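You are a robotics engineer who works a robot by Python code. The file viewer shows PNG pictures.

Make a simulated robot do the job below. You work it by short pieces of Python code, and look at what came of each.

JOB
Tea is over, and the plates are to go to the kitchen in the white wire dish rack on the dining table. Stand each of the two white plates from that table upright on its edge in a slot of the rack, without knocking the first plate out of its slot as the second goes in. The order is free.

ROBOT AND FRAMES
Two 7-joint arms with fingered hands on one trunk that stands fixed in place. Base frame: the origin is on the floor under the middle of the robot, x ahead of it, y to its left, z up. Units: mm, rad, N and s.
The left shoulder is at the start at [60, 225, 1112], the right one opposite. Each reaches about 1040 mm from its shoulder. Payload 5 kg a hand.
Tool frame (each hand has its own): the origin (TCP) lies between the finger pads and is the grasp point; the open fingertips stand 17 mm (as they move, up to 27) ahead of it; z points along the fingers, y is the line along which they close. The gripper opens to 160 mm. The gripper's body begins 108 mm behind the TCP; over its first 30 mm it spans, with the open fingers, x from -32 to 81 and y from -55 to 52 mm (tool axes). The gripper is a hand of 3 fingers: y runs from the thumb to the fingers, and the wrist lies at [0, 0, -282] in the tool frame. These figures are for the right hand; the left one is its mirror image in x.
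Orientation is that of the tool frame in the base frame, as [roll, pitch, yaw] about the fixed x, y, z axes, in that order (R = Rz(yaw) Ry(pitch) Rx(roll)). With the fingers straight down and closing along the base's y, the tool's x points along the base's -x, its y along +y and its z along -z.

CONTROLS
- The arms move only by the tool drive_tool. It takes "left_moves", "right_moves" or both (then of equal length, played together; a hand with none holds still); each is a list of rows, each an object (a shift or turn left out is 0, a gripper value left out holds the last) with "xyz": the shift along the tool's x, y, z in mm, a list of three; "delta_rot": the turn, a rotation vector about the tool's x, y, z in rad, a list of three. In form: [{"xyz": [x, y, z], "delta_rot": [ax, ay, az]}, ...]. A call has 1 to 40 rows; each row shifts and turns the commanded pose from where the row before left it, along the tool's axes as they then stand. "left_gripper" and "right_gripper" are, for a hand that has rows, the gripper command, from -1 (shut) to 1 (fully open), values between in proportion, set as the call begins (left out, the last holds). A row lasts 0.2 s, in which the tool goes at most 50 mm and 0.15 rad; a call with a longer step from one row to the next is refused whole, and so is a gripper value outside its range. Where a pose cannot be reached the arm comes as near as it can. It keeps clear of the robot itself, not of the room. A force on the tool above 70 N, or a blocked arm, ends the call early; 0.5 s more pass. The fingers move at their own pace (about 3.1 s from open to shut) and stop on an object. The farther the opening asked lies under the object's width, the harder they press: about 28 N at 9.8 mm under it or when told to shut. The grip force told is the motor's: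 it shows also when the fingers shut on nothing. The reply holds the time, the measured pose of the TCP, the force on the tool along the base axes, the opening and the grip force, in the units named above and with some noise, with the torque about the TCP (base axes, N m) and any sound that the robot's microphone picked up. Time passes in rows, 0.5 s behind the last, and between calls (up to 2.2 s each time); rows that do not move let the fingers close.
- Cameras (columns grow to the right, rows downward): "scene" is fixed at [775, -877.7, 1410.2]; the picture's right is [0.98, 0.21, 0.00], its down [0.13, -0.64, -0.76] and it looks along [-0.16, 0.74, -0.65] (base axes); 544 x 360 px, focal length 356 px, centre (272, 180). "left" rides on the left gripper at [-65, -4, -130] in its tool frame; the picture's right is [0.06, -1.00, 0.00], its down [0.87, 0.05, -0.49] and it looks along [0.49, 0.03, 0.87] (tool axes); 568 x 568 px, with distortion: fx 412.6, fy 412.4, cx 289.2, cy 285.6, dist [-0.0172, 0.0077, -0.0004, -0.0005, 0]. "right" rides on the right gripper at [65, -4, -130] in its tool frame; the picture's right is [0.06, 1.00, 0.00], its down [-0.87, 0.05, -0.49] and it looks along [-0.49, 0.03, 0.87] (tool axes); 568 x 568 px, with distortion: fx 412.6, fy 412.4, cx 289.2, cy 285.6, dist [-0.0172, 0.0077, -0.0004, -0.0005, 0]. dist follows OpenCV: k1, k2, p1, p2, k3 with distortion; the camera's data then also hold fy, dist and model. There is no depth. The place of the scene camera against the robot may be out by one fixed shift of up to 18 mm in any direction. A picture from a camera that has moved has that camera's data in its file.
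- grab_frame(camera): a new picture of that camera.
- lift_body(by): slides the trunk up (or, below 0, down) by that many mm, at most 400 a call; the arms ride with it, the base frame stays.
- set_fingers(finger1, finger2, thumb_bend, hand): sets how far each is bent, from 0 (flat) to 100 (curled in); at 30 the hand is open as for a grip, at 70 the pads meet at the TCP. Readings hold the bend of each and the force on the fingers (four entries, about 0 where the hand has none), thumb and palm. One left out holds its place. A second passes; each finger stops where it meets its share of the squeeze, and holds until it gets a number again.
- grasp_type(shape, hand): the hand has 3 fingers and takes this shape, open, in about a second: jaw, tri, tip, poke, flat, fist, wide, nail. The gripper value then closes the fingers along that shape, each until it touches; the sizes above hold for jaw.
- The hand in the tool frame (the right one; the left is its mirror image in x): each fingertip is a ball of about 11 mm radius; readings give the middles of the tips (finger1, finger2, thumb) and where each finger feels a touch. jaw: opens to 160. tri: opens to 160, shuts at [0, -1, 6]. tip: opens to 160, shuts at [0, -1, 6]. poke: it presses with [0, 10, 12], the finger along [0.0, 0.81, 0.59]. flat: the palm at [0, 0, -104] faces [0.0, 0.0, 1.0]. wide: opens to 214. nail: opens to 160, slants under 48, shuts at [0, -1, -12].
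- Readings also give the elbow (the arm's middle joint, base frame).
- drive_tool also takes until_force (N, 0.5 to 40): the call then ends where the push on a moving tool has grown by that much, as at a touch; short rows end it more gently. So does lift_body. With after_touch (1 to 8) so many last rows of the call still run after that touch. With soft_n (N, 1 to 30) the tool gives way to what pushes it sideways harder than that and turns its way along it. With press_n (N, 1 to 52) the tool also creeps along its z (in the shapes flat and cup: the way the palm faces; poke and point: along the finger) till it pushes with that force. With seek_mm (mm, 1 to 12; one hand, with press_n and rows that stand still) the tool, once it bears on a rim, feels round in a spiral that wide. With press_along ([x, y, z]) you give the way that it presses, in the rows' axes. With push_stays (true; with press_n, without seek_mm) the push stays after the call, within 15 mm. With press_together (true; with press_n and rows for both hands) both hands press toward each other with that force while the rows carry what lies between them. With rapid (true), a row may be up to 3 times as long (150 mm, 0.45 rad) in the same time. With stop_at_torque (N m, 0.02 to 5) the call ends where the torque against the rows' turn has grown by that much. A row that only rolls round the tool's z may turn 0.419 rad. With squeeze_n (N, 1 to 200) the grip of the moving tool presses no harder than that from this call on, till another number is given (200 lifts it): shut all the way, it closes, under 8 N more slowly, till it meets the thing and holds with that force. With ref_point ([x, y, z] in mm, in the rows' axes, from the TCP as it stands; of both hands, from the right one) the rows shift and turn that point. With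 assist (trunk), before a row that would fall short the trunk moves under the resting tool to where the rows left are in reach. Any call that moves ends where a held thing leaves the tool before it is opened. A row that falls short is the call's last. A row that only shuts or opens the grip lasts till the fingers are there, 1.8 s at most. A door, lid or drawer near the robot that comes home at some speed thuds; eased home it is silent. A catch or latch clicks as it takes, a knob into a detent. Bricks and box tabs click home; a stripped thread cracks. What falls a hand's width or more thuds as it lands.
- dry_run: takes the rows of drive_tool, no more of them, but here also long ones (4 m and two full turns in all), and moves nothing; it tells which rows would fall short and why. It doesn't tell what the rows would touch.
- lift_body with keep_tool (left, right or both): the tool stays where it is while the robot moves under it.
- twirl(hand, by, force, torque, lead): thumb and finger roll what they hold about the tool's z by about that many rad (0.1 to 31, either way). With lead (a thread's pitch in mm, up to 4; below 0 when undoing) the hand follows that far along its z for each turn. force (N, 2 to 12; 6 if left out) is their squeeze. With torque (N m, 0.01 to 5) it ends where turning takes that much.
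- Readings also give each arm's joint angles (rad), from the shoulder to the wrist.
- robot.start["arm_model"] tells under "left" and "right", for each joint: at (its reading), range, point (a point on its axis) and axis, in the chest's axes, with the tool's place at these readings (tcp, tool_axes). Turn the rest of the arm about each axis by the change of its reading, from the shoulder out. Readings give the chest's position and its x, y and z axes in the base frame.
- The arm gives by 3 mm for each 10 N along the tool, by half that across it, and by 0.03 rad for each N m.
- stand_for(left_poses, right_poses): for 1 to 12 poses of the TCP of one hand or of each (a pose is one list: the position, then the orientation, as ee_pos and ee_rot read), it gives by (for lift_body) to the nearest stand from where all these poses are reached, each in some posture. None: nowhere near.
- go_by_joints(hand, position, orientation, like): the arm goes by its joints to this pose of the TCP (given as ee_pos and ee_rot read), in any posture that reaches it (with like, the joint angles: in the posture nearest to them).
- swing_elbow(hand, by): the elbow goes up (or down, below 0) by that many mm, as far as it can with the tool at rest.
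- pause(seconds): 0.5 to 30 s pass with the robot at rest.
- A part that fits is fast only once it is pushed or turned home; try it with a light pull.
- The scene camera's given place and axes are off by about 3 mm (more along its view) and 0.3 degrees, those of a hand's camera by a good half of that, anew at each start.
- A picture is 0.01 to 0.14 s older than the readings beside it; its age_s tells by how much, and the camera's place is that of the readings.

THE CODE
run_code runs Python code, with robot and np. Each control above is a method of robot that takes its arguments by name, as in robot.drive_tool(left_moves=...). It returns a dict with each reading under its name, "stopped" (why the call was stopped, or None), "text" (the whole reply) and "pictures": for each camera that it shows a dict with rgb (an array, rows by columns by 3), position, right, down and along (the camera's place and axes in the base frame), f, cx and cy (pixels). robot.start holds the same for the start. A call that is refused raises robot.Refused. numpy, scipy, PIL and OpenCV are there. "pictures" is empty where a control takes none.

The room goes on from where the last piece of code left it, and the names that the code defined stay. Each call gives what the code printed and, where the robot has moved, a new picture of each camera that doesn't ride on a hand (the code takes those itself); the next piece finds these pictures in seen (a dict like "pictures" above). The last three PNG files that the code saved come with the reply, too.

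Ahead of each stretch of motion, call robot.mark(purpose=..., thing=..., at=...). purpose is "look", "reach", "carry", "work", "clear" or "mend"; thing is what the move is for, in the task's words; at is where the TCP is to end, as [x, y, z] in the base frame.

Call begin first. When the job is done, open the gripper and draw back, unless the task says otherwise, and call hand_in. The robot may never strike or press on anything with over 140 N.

Request:
begin()

```text
The code runs in /workdir/runs/start0.
time_s: 0.0
left_ee_pos: [678.4, 120.5, 1031.2]
left_ee_rot: [-3.141, 0.0, 3.141]
left_contact_force: [0.4, 0.3, 0.5]
left_wrist_torque: [-0.02, -0.02, 0.04]
left_width: 159.9
left_finger_force: 0.1
left_shape: jaw
left_bend: [30.0, 30.0, 30.0]
left_finger forces: [0.1, 0.0, 0.0, 0.0, 0.0, 0.0]
left_fingertips: [[-15.5, 90.9, 5.2], [14.4, 91.0, 5.4], [0.0, -92.7, 5.1]]
left_joint angles: [-0.353, 0.759, -0.159, 1.25, -0.667, 1.461, 1.477]
left_elbow: [347.6, 222.0, 1396.3]
right_ee_pos: [598.8, -422.9, 1058.8]
right_ee_rot: [3.141, -0.001, -3.141]
right_contact_force: [0.6, -0.1, -0.7]
right_wrist_torque: [-0.02, 0.01, 0.01]
right_width: 160.2
right_finger_force: 0.1
right_shape: jaw
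right_bend: [30.0, 30.0, 30.0]
right_finger forces: [0.1, 0.0, 0.1, 0.1, 0.0, 0.1]
right_fingertips: [[15.1, 90.1, 7.1], [-15.3, 90.1, 6.9], [0.0, -92.2, 5.6]]
right_joint angles: [0.101, 0.426, -0.136, 1.447, -0.714, 1.429, -2.103]
right_elbow: [260.7, -368.8, 1432.1]
trunk travel left (down, up): [-500.0, 90.0]
chest position: [1.7, -0.9, 1112.7]
chest axes: [[1.0, -0.0002, -0.0001], [0.0002, 1.0, 0.0001], [0.0001, -0.0001, 1.0]]
at 0 s; pictures: scene
```

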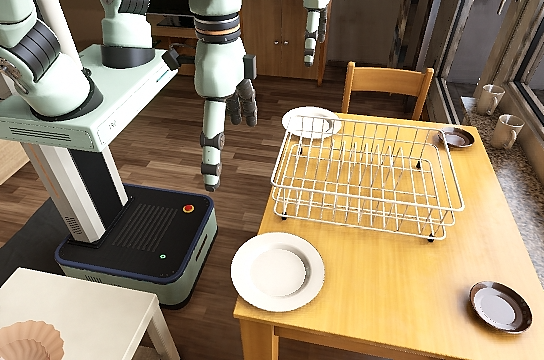

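```python
import numpy as np, cv2
from PIL import Image
print(robot.start.keys())
for k,v in robot.start.items():
    if k not in ('pictures','text'): print(k,v)
def sv(p,name,s=2):
    im=Image.fromarray(p['rgb']); im=im.resize((int(im.width*s),int(im.height*s)),Image.LANCZOS); im.save(name)
P={}
for c in ['scene','left','right']:
    r=robot.grab_frame(camera=c)
    p=r['pictures'][c]; P[c]=p
    print(c,{k:v for k,v in p.items() if k!='rgb'})
    sv(p,c+'0.png',3 if c=='scene' else 2)
```

```text
dict_keys(['stopped', 'text', 'time_s', 'left_ee_pos', 'left_ee_rot', 'left_contact_force', 'left_wrist_torque', 'left_width', 'left_finger_force', 'left_shape', 'left_bend', 'left_finger forces', 'left_fingertips', 'left_joint angles', 'left_elbow', 'right_ee_pos', 'right_ee_rot', 'right_contact_force', 'right_wrist_torque', 'right_width', 'right_finger_force', 'right_shape', 'right_bend', 'right_finger forces', 'right_fingertips', 'right_joint angles', 'right_elbow', 'trunk travel left (down, up)', 'chest position', 'chest axes', 'pictures', 'arm_model'])
stopped None
time_s 0.0
left_ee_pos [678.4, 120.5, 1031.2]
left_ee_rot [-3.141, 0.0, 3.141]
left_contact_force [0.4, 0.3, 0.5]
left_wrist_torque [-0.02, -0.02, 0.04]
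left_width 159.9
left_finger_force 0.1
left_shape jaw
left_bend [30.0, 30.0, 30.0]
left_finger forces [0.1, 0.0, 0.0, 0.0, 0.0, 0.0]
left_fingertips [[-15.5, 90.9, 5.2], [14.4, 91.0, 5.4], [0.0, -92.7, 5.1]]
left_joint angles [-0.353, 0.759, -0.159, 1.25, -0.667, 1.461, 1.477]
left_elbow [347.6, 222.0, 1396.3]
right_ee_pos [598.8, -422.9, 1058.8]
right_ee_rot [3.141, -0.001, -3.141]
right_contact_force [0.6, -0.1, -0.7]
right_wrist_torque [-0.02, 0.01, 0.01]
right_width 160.2
right_finger_force 0.1
right_shape jaw
right_bend [30.0, 30.0, 30.0]
right_finger forces [0.1, 0.0, 0.1, 0.1, 0.0, 0.1]
right_fingertips [[15.1, 90.1, 7.1], [-15.3, 90.1, 6.9], [0.0, -92.2, 5.6]]
right_joint angles [0.101, 0.426, -0.136, 1.447, -0.714, 1.429, -2.103]
right_elbow [260.7, -368.8, 1432.1]
trunk travel left (down, up) [-500.0, 90.0]
chest position [1.7, -0.9, 1112.7]
chest axes [[1.0, -0.0002, -0.0001], [0.0002, 1.0, 0.0001], [0.0001, -0.0001, 1.0]]
arm_model {'left': {'at': [-0.35343, 0.75974, -0.15848, 1.24966, -0.66637, 1.45997, 1.4762], 'range': [[-2.25147, 2.25147], [-1.46608, 2.05949], [-2.56563, 2.56563], [0.03491, 2.56563], [-2.86234, 2.86234], [-2.86234, 2.86234], [-3.00197, 3.00197]], 'point': [[59.9, 166.3, -160.4], [59.9, 224.9, 0.1], [137.7, 227.9, 92.0], [347.7, 222.1, 283.0], [463.6, 192.8, 280.9], [678.2, 120.2, 200.9], [678.2, 120.2, 130.9]], 'axis': [[-0.0001, 0.343, 0.9394], [0.3461, 0.8813, -0.3217], [-0.6461, -0.0247, -0.7629], [0.2345, 0.9447, -0.2292], [-0.8931, 0.3025, 0.3329], [-0.0817, 0.8621, 0.5001], [-0.0001, 0.0001, 1.0]], 'slides': [False, False, False, False, False, False, False], 'tcp': [678.2, 120.1, -80.8], 'tool_axes': [[-1.0, 0.0003, -0.0001], [0.0003, 1.0, -0.0001], [0.0001, -0.0001, -1.0]]}, 'right': {'at': [0.10071, 0.42656, -0.13666, 1.44723, -0.71471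, 1.42977, -2.10312], 'range': [[-2.25147, 2.25147], [-1.46608, 2.05949], [-2.56563, 2.56563], [0.03491, 2.56563], [-2.86234, 2.86234], [-2.86234, 2.86234], [-3.00197, 3.00197]], 'point': [[59.9, -166.2, -160.3], [59.9, -224.7, 0.1], [109.5, -267.1, 101.4], [259.6, -368.6, 319.9], [376.1, -394.8, 314.4], [599.0, -422.3, 229.0], [599.1, -422.3, 159.0]], 'axis': [[0.0001, 0.3428, -0.9394], [0.1005, 0.9346, 0.3411], [0.4116, -0.3512, 0.841], [0.2229, 0.9335, 0.2808], [0.9277, -0.1146, -0.3554], [0.4398, 0.746, -0.5001], [0.0002, 0.0, -1.0]], 'slides': [False, False, False, False, False, False, False], 'tcp': [599.1, -422.3, -52.7], 'tool_axes': [[-1.0, 0.0003, -0.0002], [0.0003, 1.0, 0.0], [0.0002, 0.0, -1.0]]}}
scene {'position': array([ 775. , -877.7, 1410.2]), 'right': array([0.9785, 0.2062, 0.    ]), 'down': array([ 0.1347, -0.6393, -0.7571]), 'along': array([-0.1561,  0.7408, -0.6533]), 'f': 355.9, 'cx': 272.0, 'cy': 180.0, 'age_s': 0.095}
left {'position': array([ 744.1,  116.1, 1160.4]), 'right': array([-6.22e-02, -9.98e-01,  7.00e-04]), 'down': array([-0.8686,  0.0544,  0.4927]), 'along': array([-0.4917,  0.0301, -0.8702]), 'f': 412.6, 'cx': 289.2, 'cy': 285.6, 'fy': 412.4, 'dist': array([-0.0172,  0.0077, -0.0004, -0.0005,  0.    ]), 'model': 'radial', 'age_s': 0.043}
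right {'position': array([ 533.6, -425.8, 1188.9]), 'right': array([-6.240e-02,  9.981e-01,  2.000e-04]), 'down': array([0.8685, 0.0541, 0.4927]), 'along': array([ 0.4917,  0.0309, -0.8702]), 'f': 412.6, 'cx': 289.2, 'cy': 285.6, 'fy': 412.4, 'dist': array([-0.0172,  0.0077, -0.0004, -0.0005,  0.    ]), 'model': 'radial', 'age_s': 0.038}
at 0 s; pictures: scene0.png, left0.png, right0.png
```

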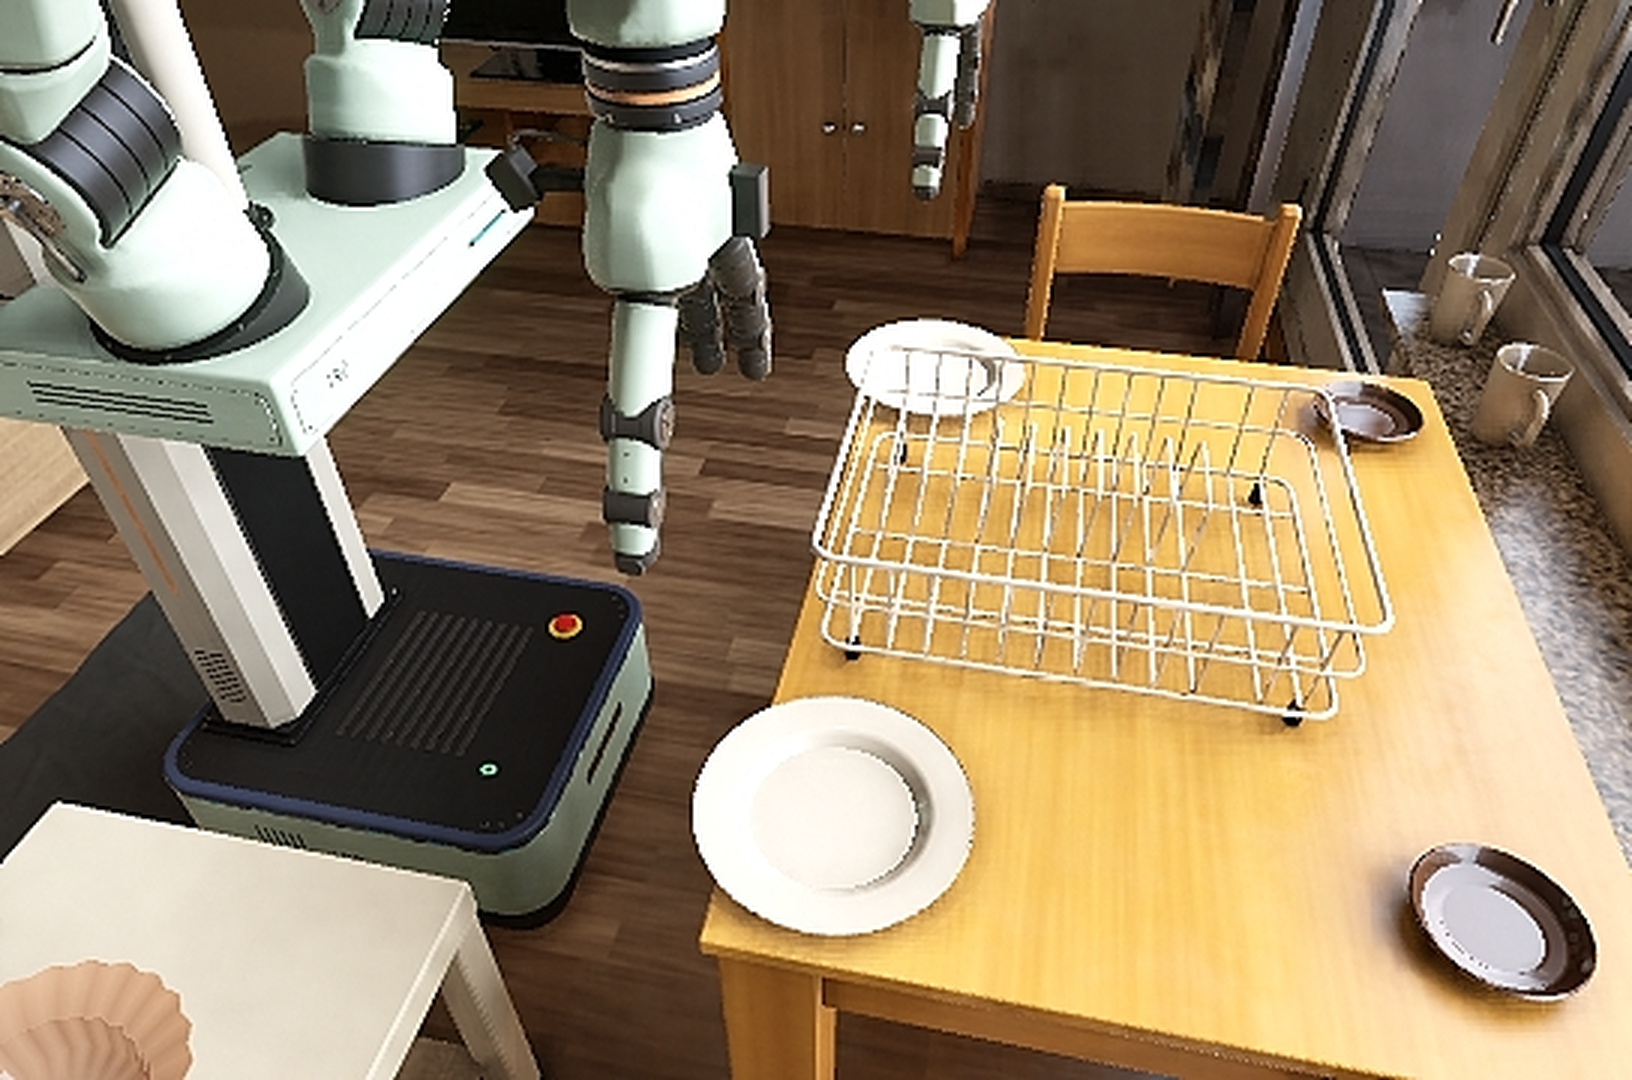

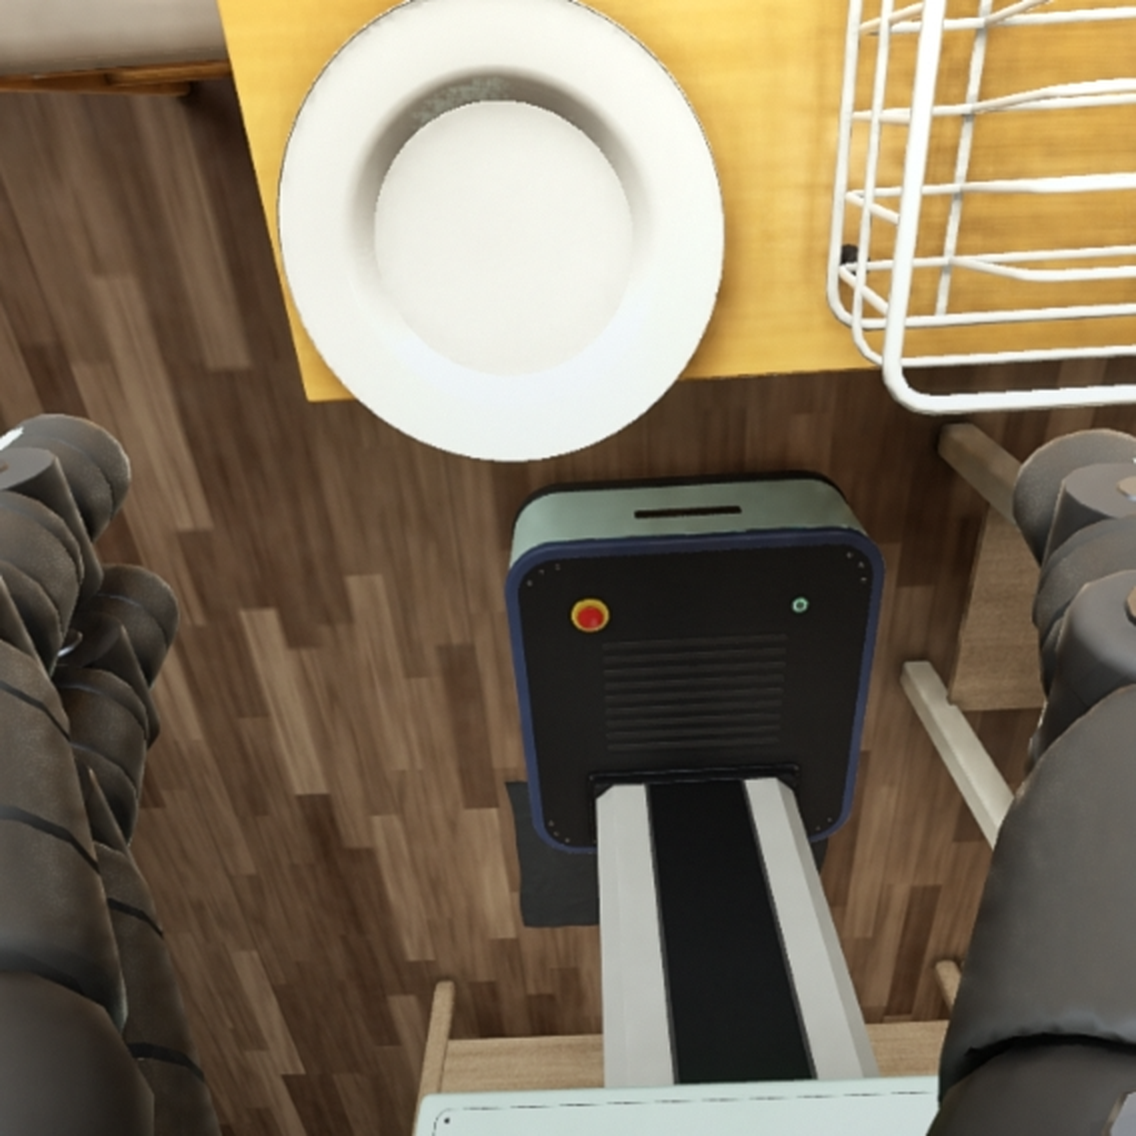

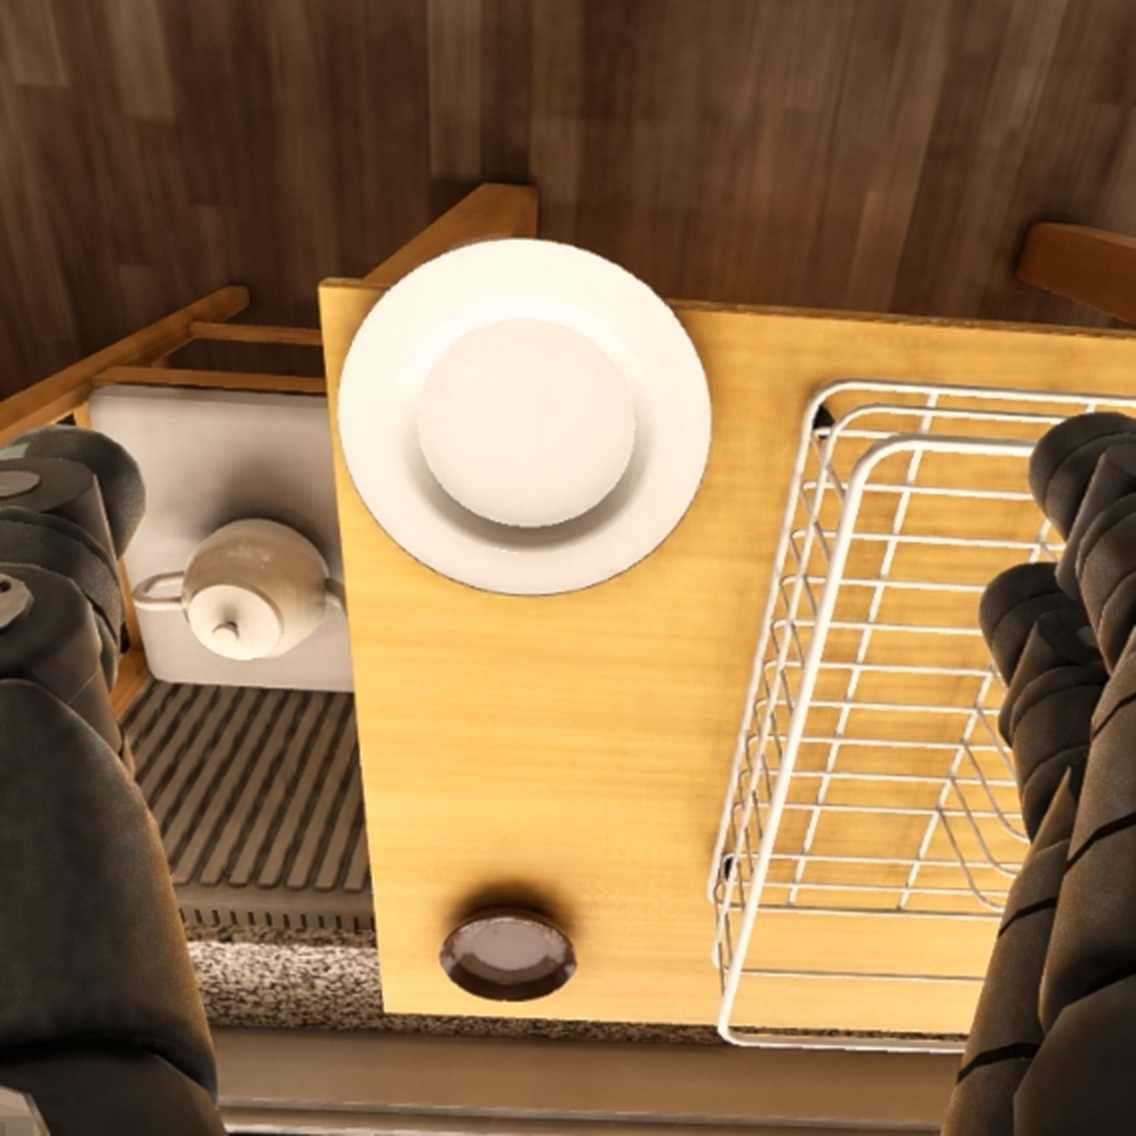

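```python
def avg(c,n=6):
    ps=[robot.grab_frame(camera=c)['pictures'][c] for _ in range(n)]
    p=dict(ps[-1]); p['rgb']=np.mean([q['rgb'].astype(float) for q in ps],0).round().astype(np.uint8)
    for k in ['position','right','down','along']: p[k]=np.mean([q[k] for q in ps],0)
    return p
def K(p): return np.array([[p['f'],0,p['cx']],[0,p.get('fy',p['f']),p['cy']],[0,0,1.]])
def ray(p,u,v):
    d=p.get('dist',np.zeros(5))
    x,y=cv2.undistortPoints(np.array([[[u,v]]],float),K(p),np.array(d,float))[0,0]
    r=x*np.array(p['right'])+y*np.array(p['down'])+np.array(p['along']); return np.array(p['position'],float),r/np.linalg.norm(r)
def onz(p,u,v,z):
    o,r=ray(p,u,v); return o+r*(z-o[2])/r[2]
def proj(p,X):
    X=np.atleast_2d(np.array(X,float))-p['position']
    C=np.stack([X@p['right'],X@p['down'],X@p['along']],1)
    uv,_=cv2.projectPoints(C,np.zeros(3),np.zeros(3),K(p),np.array(p.get('dist',np.zeros(5)),float))
    return uv[:,0]
def tri(*obs):
    A=np.zeros((3,3));b=np.zeros(3);rs=[]
    for p,u,v in obs:
        o,r=ray(p,u,v);M=np.eye(3)-np.outer(r,r);A+=M;b+=M@o;rs.append((o,M))
    X=np.linalg.solve(A,b); return X.round(1),[round(np.linalg.norm(M@(X-o)),1) for o,M in rs]
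def crop(p,x0,y0,x1,y1,s,name,pts=None,grid=True,lines=None):
    im=cv2.resize(p['rgb'][y0:y1,x0:x1],None,fx=s,fy=s,interpolation=cv2.INTER_CUBIC).copy()
    T=lambda u,v:(int(round((u-x0+.5)*s-.5)),int(round((v-y0+.5)*s-.5)))
    if grid:
        st=10 if s>=6 else 20
        for u in range((x0//st+1)*st,x1,st):
            a=T(u,y0); cv2.line(im,(a[0],0),(a[0],10),(0,0,255),1); cv2.putText(im,str(u),(a[0]-12,22),0,.4,(0,0,255),1)
        for v in range((y0//st+1)*st,y1,st):
            a=T(x0,v); cv2.line(im,(0,a[1]),(10,a[1]),(0,0,255),1); cv2.putText(im,str(v),(12,a[1]+4),0,.4,(0,0,255),1)
    if pts is not None:
        for u,v in pts: cv2.circle(im,T(u,v),2,(255,0,0),-1)
    if lines is not None:
        for L in lines:
            cv2.polylines(im,[np.array([T(u,v) for u,v in L],np.int32)],False,(255,0,0),1,cv2.LINE_AA)
    Image.fromarray(im).save(name)
S0,L0,R0=avg('scene',10),avg('left'),avg('right')
crop(S0,262,100,475,250,8,'a.png')
crop(S0,222,222,340,325,10,'b.png')
print(tri((S0,702/3-.33,944/3-.33),(R0,320/2-.25,285/2-.25)))
print(tri((S0,1428/3-.33,381/3-.33),(L0,0,0)))
for z in [740,750,760]:
    print(z,onz(S0,702/3,944/3,z),onz(R0,160,142,z),onz(R0,192,505,z),onz(L0,153,200,z),onz(S0,1428/3,381/3,z))
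```

```text
(array([ 624.3, -548.5,  757.7]), [np.float64(4.9), np.float64(4.9)])
(array([962.9, 153.1, 907.4]), [np.float64(212.5), np.float64(212.5)])
740 [ 625.51822765 -537.61071784  740.        ] [ 623.22441135 -555.56984253  740.        ] [1252.07971822 -556.27879934  740.        ] [618.54968066 266.82406704 740.        ] [1251.98067082  305.34974954  740.        ]
750 [ 627.74863308 -542.68516252  750.        ] [ 621.22787735 -552.67900175  750.        ] [1236.0743781  -553.37216537  750.        ] [621.53612974 263.2388133  750.        ] [1244.86368081  287.6975599   750.        ]
760 [ 629.97903852 -547.75960719  760.        ] [ 619.23134335 -549.78816097  760.        ] [1220.06903797 -550.46553139  760.        ] [624.52257882 259.65355957 760.        ] [1237.74669079  270.04537026  760.        ]
at 0 s; pictures: a.png, b.png
```

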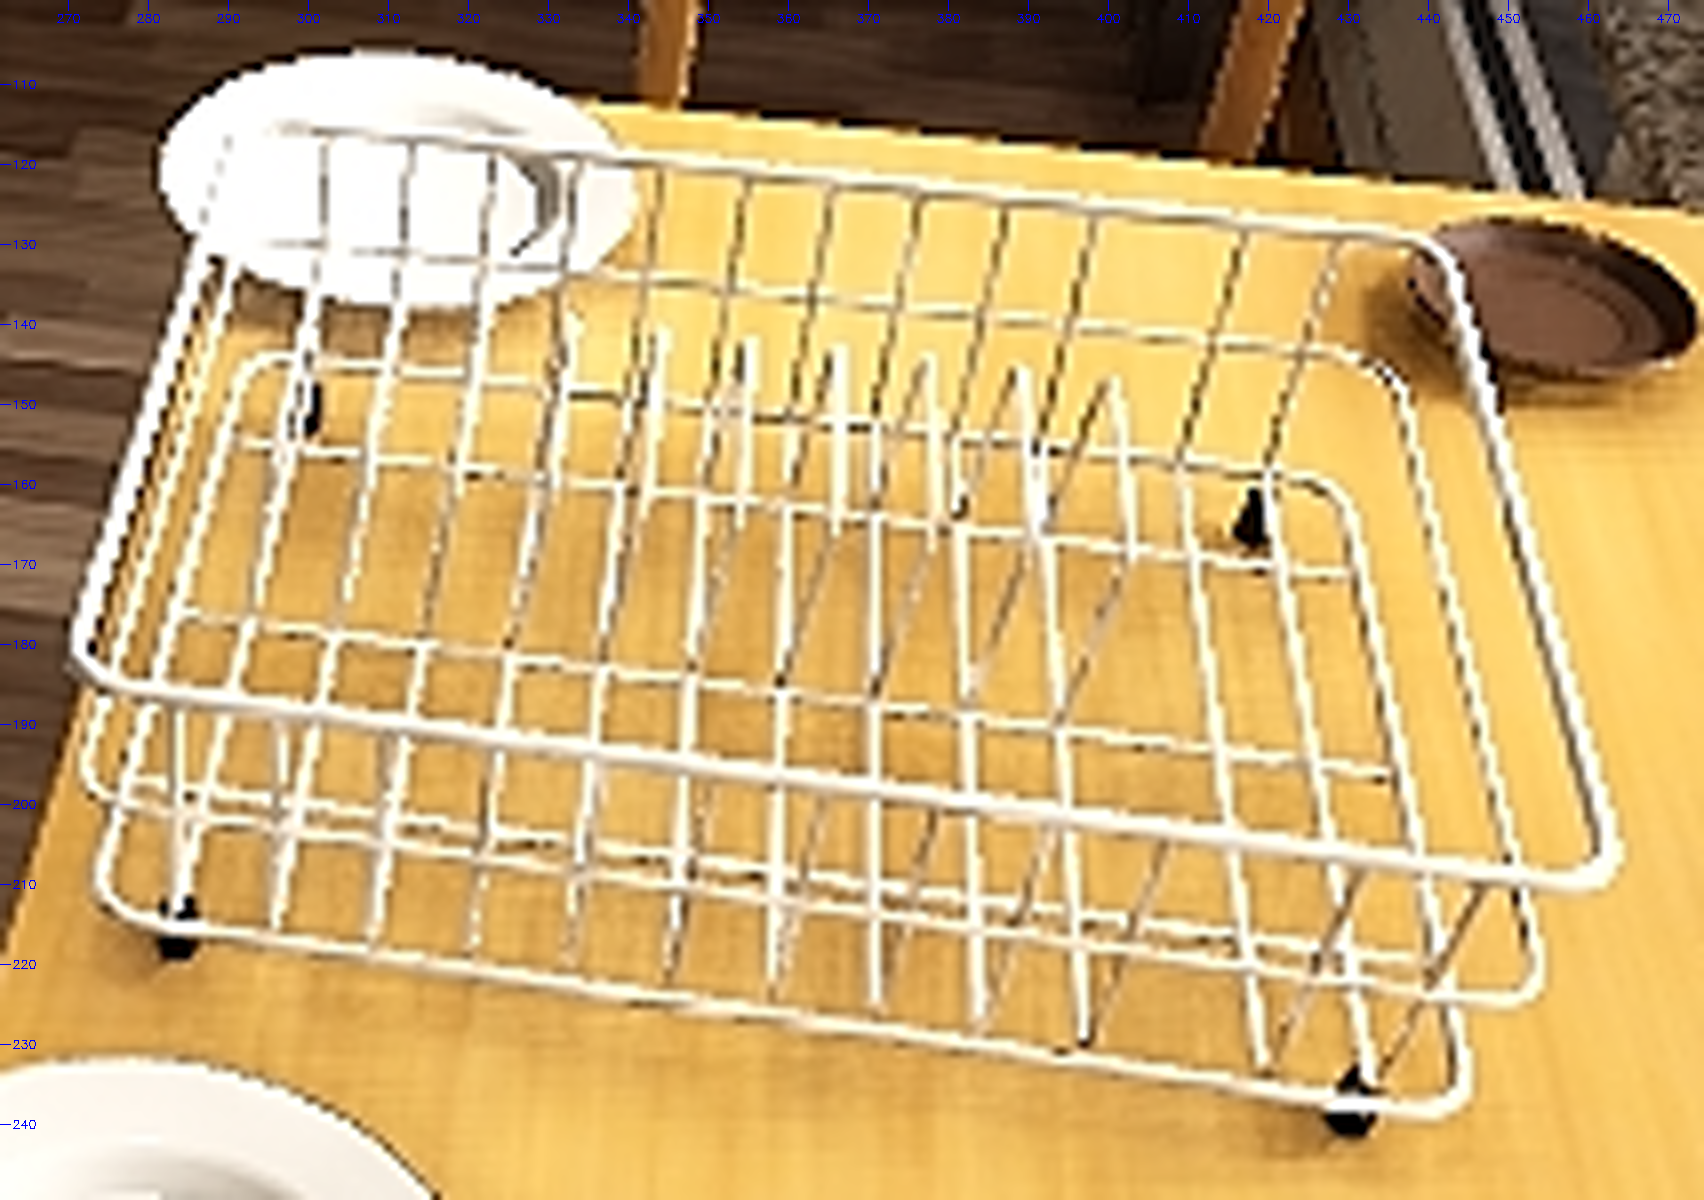

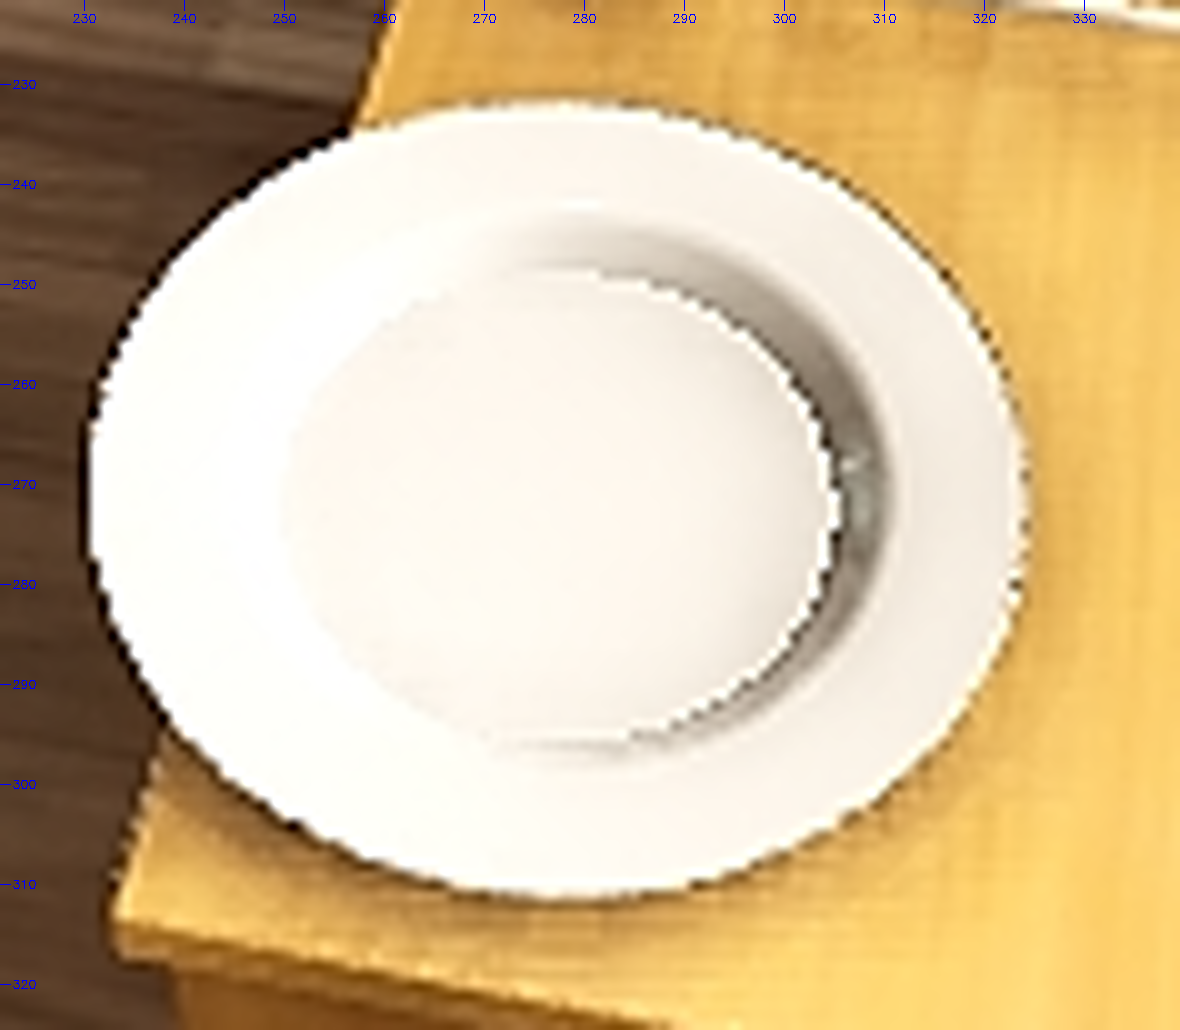

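```python
crop(R0,345,175,568,540,4,'a.png')
crop(L0,400,0,568,220,6,'b.png')
crop(R0,150,105,375,310,6,'c.png')
```

```text
at 0 s; pictures: a.png, b.png, c.png
```

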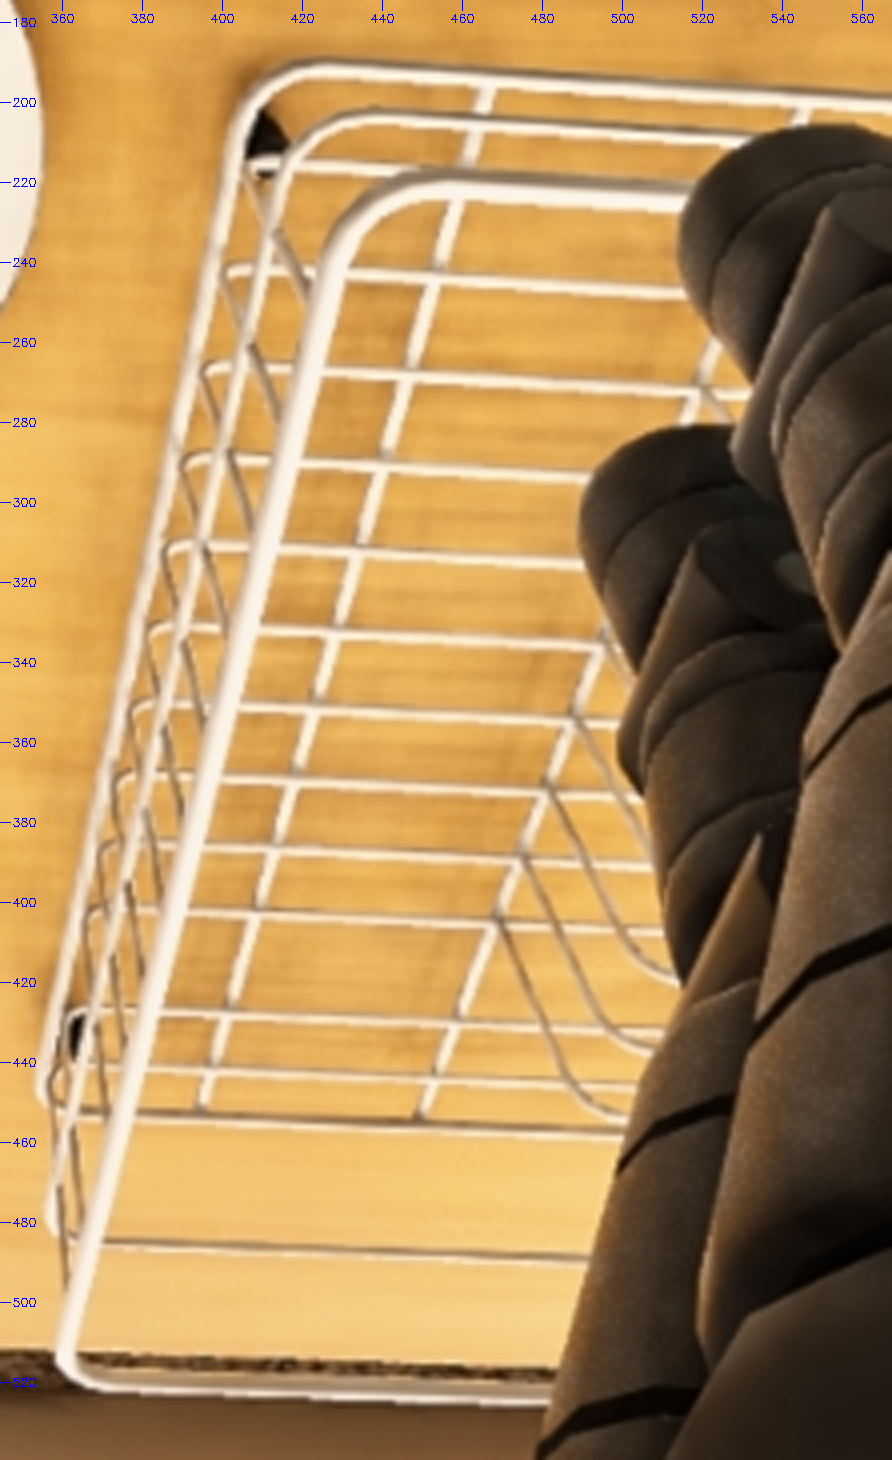

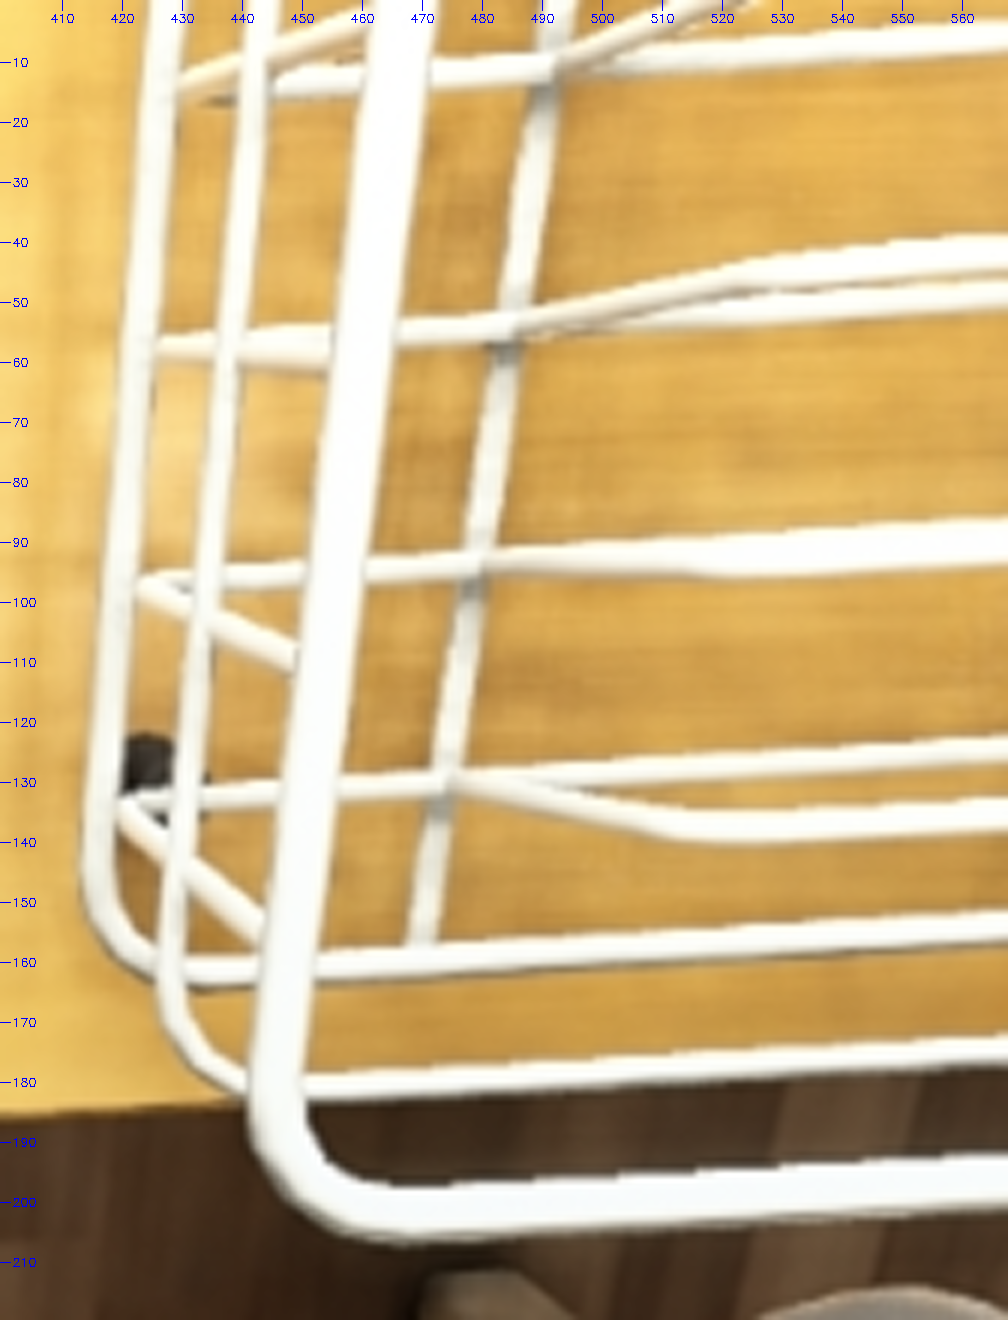

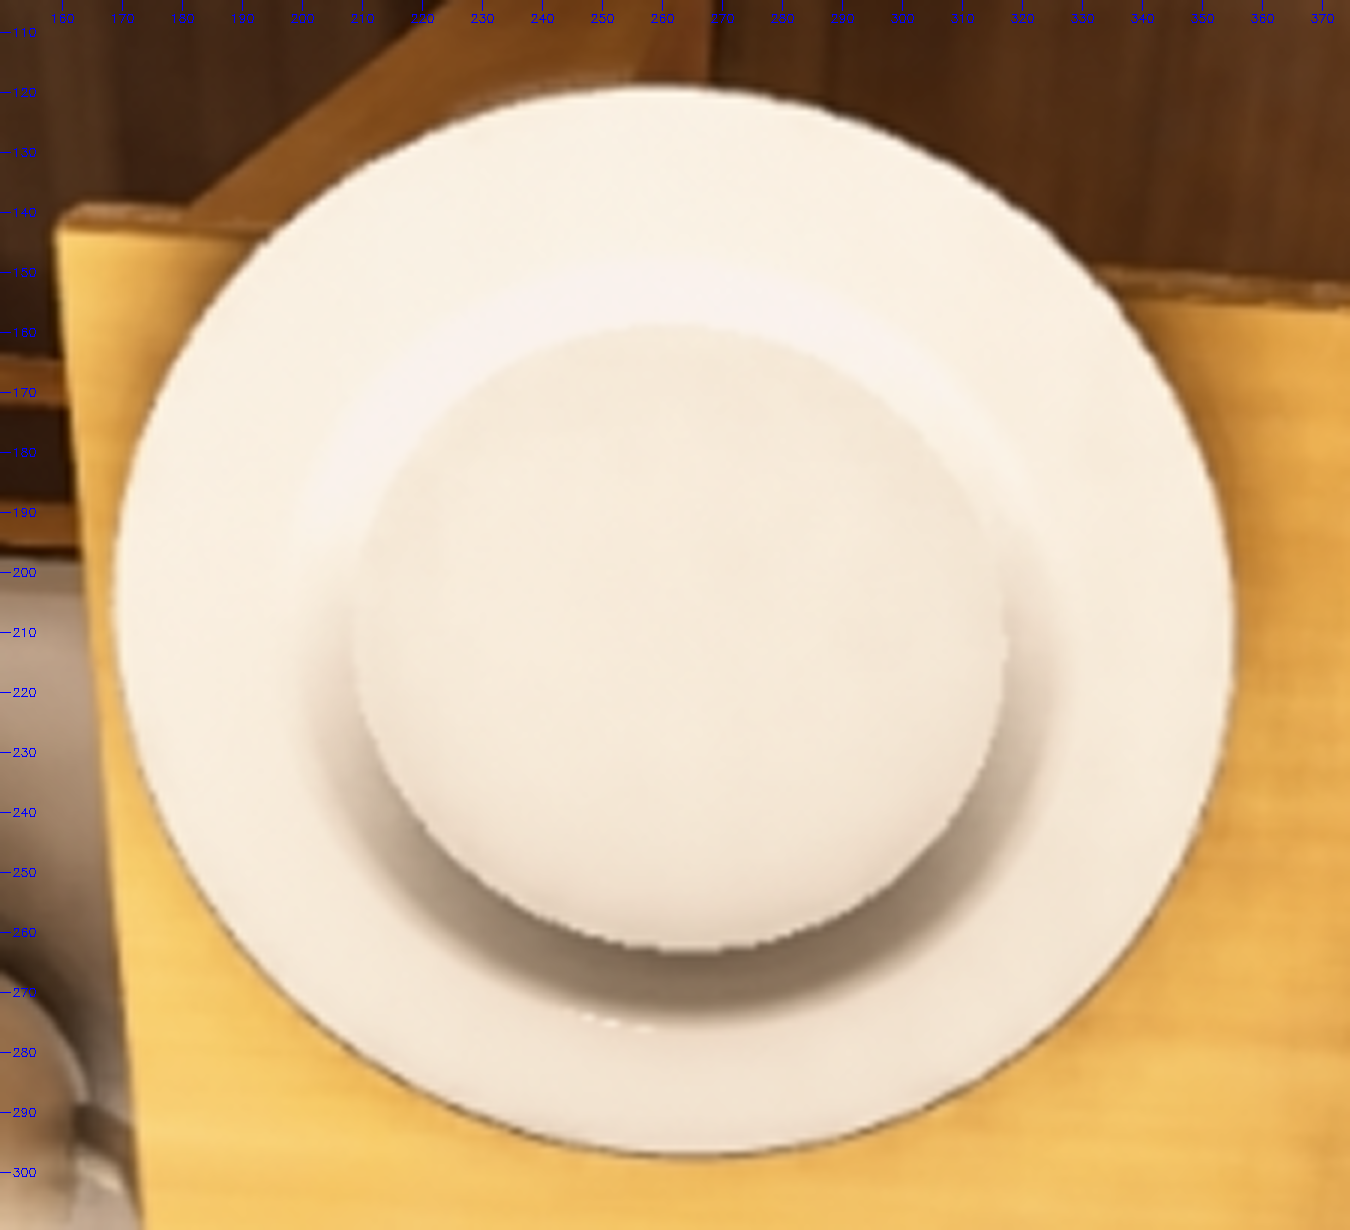

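```python
from scipy.optimize import least_squares
from scipy.ndimage import map_coordinates, gaussian_filter
def edgepts(p,c,z,R,ang,w=4,ch=2,sign=-1):
    # search along radial image direction for strongest edge
    im=gaussian_filter(p['rgb'][...,ch].astype(float),0.6);out=[]
    for a in ang:
        d=np.array([np.cos(a),np.sin(a),0]);X=np.array([c[0],c[1],z])+R*d
        u=proj(p,[X,X+d,X+np.array([-d[1],d[0],0])]);t=u[2]-u[0];n=np.array([t[1],-t[0]]);n/=np.linalg.norm(n)
        if n@(u[1]-u[0])<0:n=-n
        s=np.arange(-w,w+.01,.1);q=u[0]+s[:,None]*n
        if q.min()<1 or q[:,0].max()>im.shape[1]-2 or q[:,1].max()>im.shape[0]-2: continue
        v=map_coordinates(im,[q[:,1],q[:,0]],order=3);g=sign*np.gradient(v);i=g.argmax()
        if 2<i<len(s)-3: out.append(q[i])
    return np.array(out)
def circ_on(p,pts,z):
    X=np.array([onz(p,u,v,z) for u,v in pts])[:,:2]
    f=lambda q:np.hypot(X[:,0]-q[0],X[:,1]-q[1])-q[2]
    r=least_squares(f,[*X.mean(0),100],loss='soft_l1',f_scale=.5);return r.x,np.median(abs(r.fun))
ang=np.linspace(0,2*np.pi,90,endpoint=False)
init={'RA':(R0,[(168.7,205),(260,119),(355.5,210),(263,297.5),(194,144),(333,152)]),
'SA':(S0,[(230.5,270),(277,231.5),(324.5,272),(278,311.5),(257,234.5),(238.5,295)]),
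'LB':(L0,[(139.5,110),(257,230.5),(362,115),(178,200),(340,188),(185,11)]),
'SB':(S0,[(281.5,122),(310,106),(341,123),(312,138)])}
E={}
for k,(p,pts) in init.items():
    c,_=circ_on(p,pts,775); e=edgepts(p,c,775,c[2],ang,w=2.5); E[k]=e
    for z in [765,775,785]: print(k,z,*circ_on(p,e,z))
crop(S0,190,160,235,200,14,'a.png',pts=proj(S0,[[598.8,-515.1,1053.2]]))
crop(S0,290,20,335,75,14,'b.png',pts=proj(S0,[[678.4,27.8,1026.1],[693.9,211.4,1026],[664,211.4,1026]]))
crop(S0,215,90,270,135,14,'c.png',pts=proj(S0,[[598.8-15.1,-332.8,1051.7],[598.8+15.3,-332.8,1051.9]]))
```

```text
RA 765 [ 690.50456118 -445.12655855   99.9704106 ] 0.1158570380493984
RA 775 [ 686.80307255 -444.6708378    97.6121997 ] 0.11327489351499764
RA 785 [ 683.10158565 -444.21510836   95.25398246] 0.1105066178610059
SA 765 [ 691.41510714 -426.89656761  100.86573112] 0.5391226782253185
SA 775 [ 692.71039641 -433.88259286   99.30319185] 0.5299772411892221
SA 785 [ 694.00568692 -440.86863781   97.74063695] 0.5208478496210063
LB 765 [687.82955943 154.21693508  99.96659394] 0.12813706359322907
LB 775 [689.25289366 153.25253157  97.4383612 ] 0.12498351622535608
LB 785 [690.67623294 152.2881429   94.91013706] 0.12180796803450278
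SB 765 [688.85211087 184.87562795 102.44356514] 0.588035782131243
SB 775 [690.18579432 168.4062196  100.85595806] 0.5790490381316431
SB 785 [691.51947479 151.93679972  99.26834712] 0.5700773113851767
at 0 s; pictures: a.png, b.png, c.png
```

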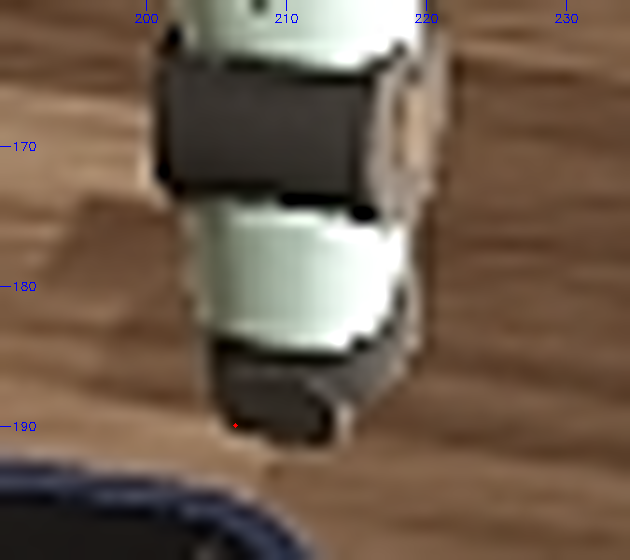

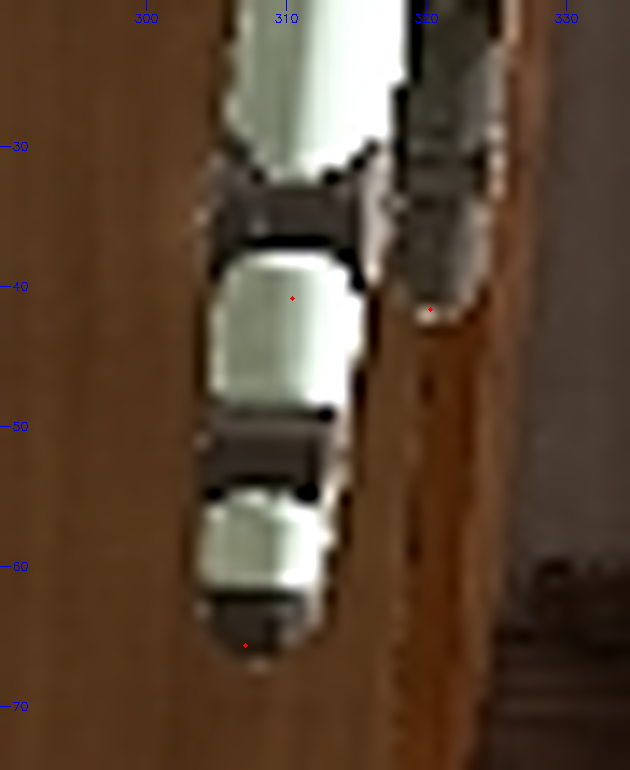

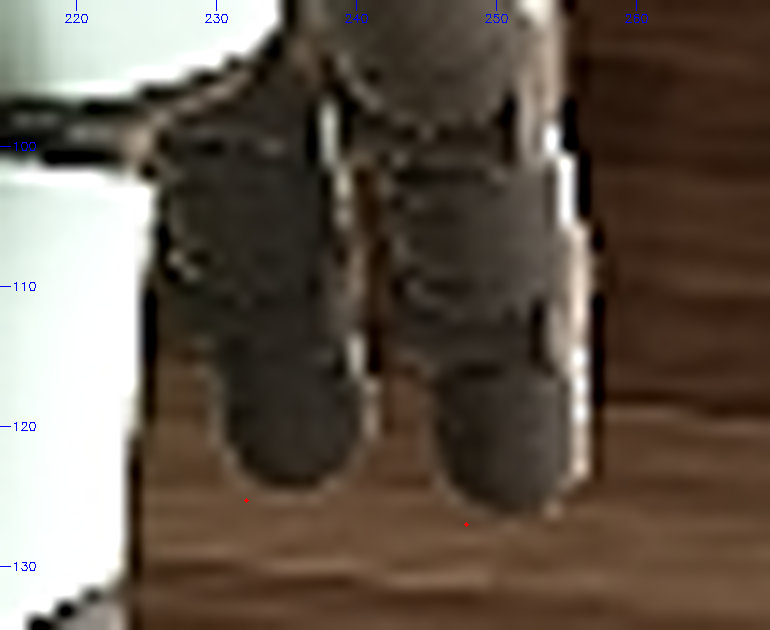

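```python
from scipy.spatial.transform import Rotation as Rot
def adj(p,q):
    p=dict(p);R=Rot.from_rotvec(q[3:6]).as_matrix();p['position']=p['position']+q[:3]
    for k in['right','down','along']:p[k]=R@p[k]
    return p
tips=[([598.8,-515.1,1053.2],(211.3,184)),([583.7,-332.8,1051.7],(235.8,119)),([614.1,-332.8,1051.9],(251.3,120.8)),([678.4,27.8,1026.1],(308.3,62)),([693.9,211.4,1026],(321.3,38.3))]
# point matches (scene, other)
c8=lambda x,y:(262+(x+.5)/8-.5,100+(y+.5)/8-.5)
c4=lambda x,y:(345+(x+.5)/4-.5,175+(y+.5)/4-.5)
c6=lambda x,y:(400+(x+.5)/6-.5,0+(y+.5)/6-.5)
MR=[((233.0,312.8),(159.2,142.3)),   # table corner
 (c8(1060,728),c4(499,917)),(c8(968,716),c4(523,855)),(c8(874,706),c4(549,788)),(c8(782,692),c4(575,715)),
 (c8(1388,778),c4(421,1118)),(c8(1222,752),c4(458,1025)),(c8(1320,768),c4(433,1080))]
ML=[(c8(292,448),c6(448,781)),(c8(374,460),c6(482,562)),(c8(460,470),c6(512,326)),((188.6,208.7),(295,307.5)),((162.8,256.5),(399.8,302.2))]
ML=ML[3:]
def res(q,verbose=False):
    S=adj(S0,q[:6]);Rr=adj(R0,q[6:12]);L=adj(L0,q[12:18]);r=[]
    for X,uv in tips: r+=list((proj(S,X)[0]-uv)/.7)
    zr,Rp=q[18],q[19]
    for k,p,c,sg in[('RA',Rr,q[20:22],.3),('SA',S,q[20:22],1.5),('LB',L,q[22:24],.3),('SB',S,q[22:24],3)]:
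        X=np.array([onz(p,u,v,zr) for u,v in E[k][::3]]);r+=list((np.hypot(*(X[:,:2]-c).T)-Rp-(q[24] if k[0]=='S' else 0))/sg)
    for M,p in[(MR,Rr),(ML,L)]:
        for a,b in M:
            o1,r1=ray(S,*a);o2,r2=ray(p,*b);n=np.cross(r1,r2);n/=np.linalg.norm(n);r.append((o1-o2)@n/2)
            if verbose: print(tri((S,*a),(p,*b)))
    r+=list(q[:3]/12)+list(q[3:6]/.004)+list(q[6:9]/1.5)+list(q[9:12]/.003)+list(q[12:15]/1.5)+list(q[15:18]/.003)+[(q[24]-.7)/.7]
    return np.array(r)
q0=np.r_[np.zeros(18),775,98,687,-445,689,153,.7]
sol=least_squares(res,q0,loss='soft_l1',x_scale=np.r_[[1,1,1,.001,.001,.001]*3,np.ones(7)]);q=sol.x
np.set_printoptions(suppress=True,precision=3,linewidth=150)
print(q);rr=res(q,True);print(rr[:10],rr[-30:])
print(np.sqrt(np.diag(np.linalg.inv(sol.jac.T@sol.jac))))
S1,R1,L1=adj(S0,q[:6]),adj(R0,q[6:12]),adj(L0,q[12:18])
```

```text
[  -6.314  -10.374   -3.084   -0.003   -0.001   -0.004   -0.089   -0.478   -0.732   -0.      -0.001   -0.001   -0.682   -0.023    0.144   -0.
   -0.003    0.001  769.951   98.678  688.706 -445.679  689.263  153.588    0.824]
(array([ 621.5, -553.8,  750.8]), [np.float64(0.0), np.float64(0.0)])
(array([ 944. , -148.7,  771.4]), [np.float64(0.5), np.float64(0.5)])
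(array([ 914.5, -148.9,  771.7]), [np.float64(0.4), np.float64(0.4)])
(array([ 884.4, -149.2,  771.4]), [np.float64(0.1), np.float64(0.1)])
(array([ 854. , -149.5,  771.7]), [np.float64(0.5), np.float64(0.5)])
(array([1047.1, -150.7,  772.1]), [np.float64(0.8), np.float64(0.8)])
(array([ 995.1, -150.8,  773.4]), [np.float64(0.4), np.float64(0.4)])
(array([1025.6, -151.7,  772.8]), [np.float64(0.3), np.float64(0.3)])
(array([174.6, 135.5, 261.5]), [np.float64(0.6), np.float64(0.6)])
(array([ 174.1, -133.1,  262. ]), [np.float64(0.5), np.float64(0.5)])
[-0.022 -0.879 -0.507  1.71  -0.331  1.487  0.356 -0.379  0.045 -0.341] [ 0.35  -0.029 -0.543 -0.417  0.085 -0.474  0.796  0.441  0.339 -0.634 -0.493 -0.526 -0.864 -0.257 -0.81  -0.208 -1.049 -0.059 -0.318 -0.488 -0.149
 -0.267 -0.269 -0.454 -0.015  0.096 -0.046 -1.123  0.302  0.177]
[2.844 2.741 3.743 0.003 0.003 0.003 1.079 1.361 1.132 0.002 0.002 0.003 1.367 1.452 1.063 0.003 0.003 0.003 2.252 0.573 1.213 1.444 1.461 1.936
 0.354]
at 0 s; pictures: none, as the robot has not moved
```

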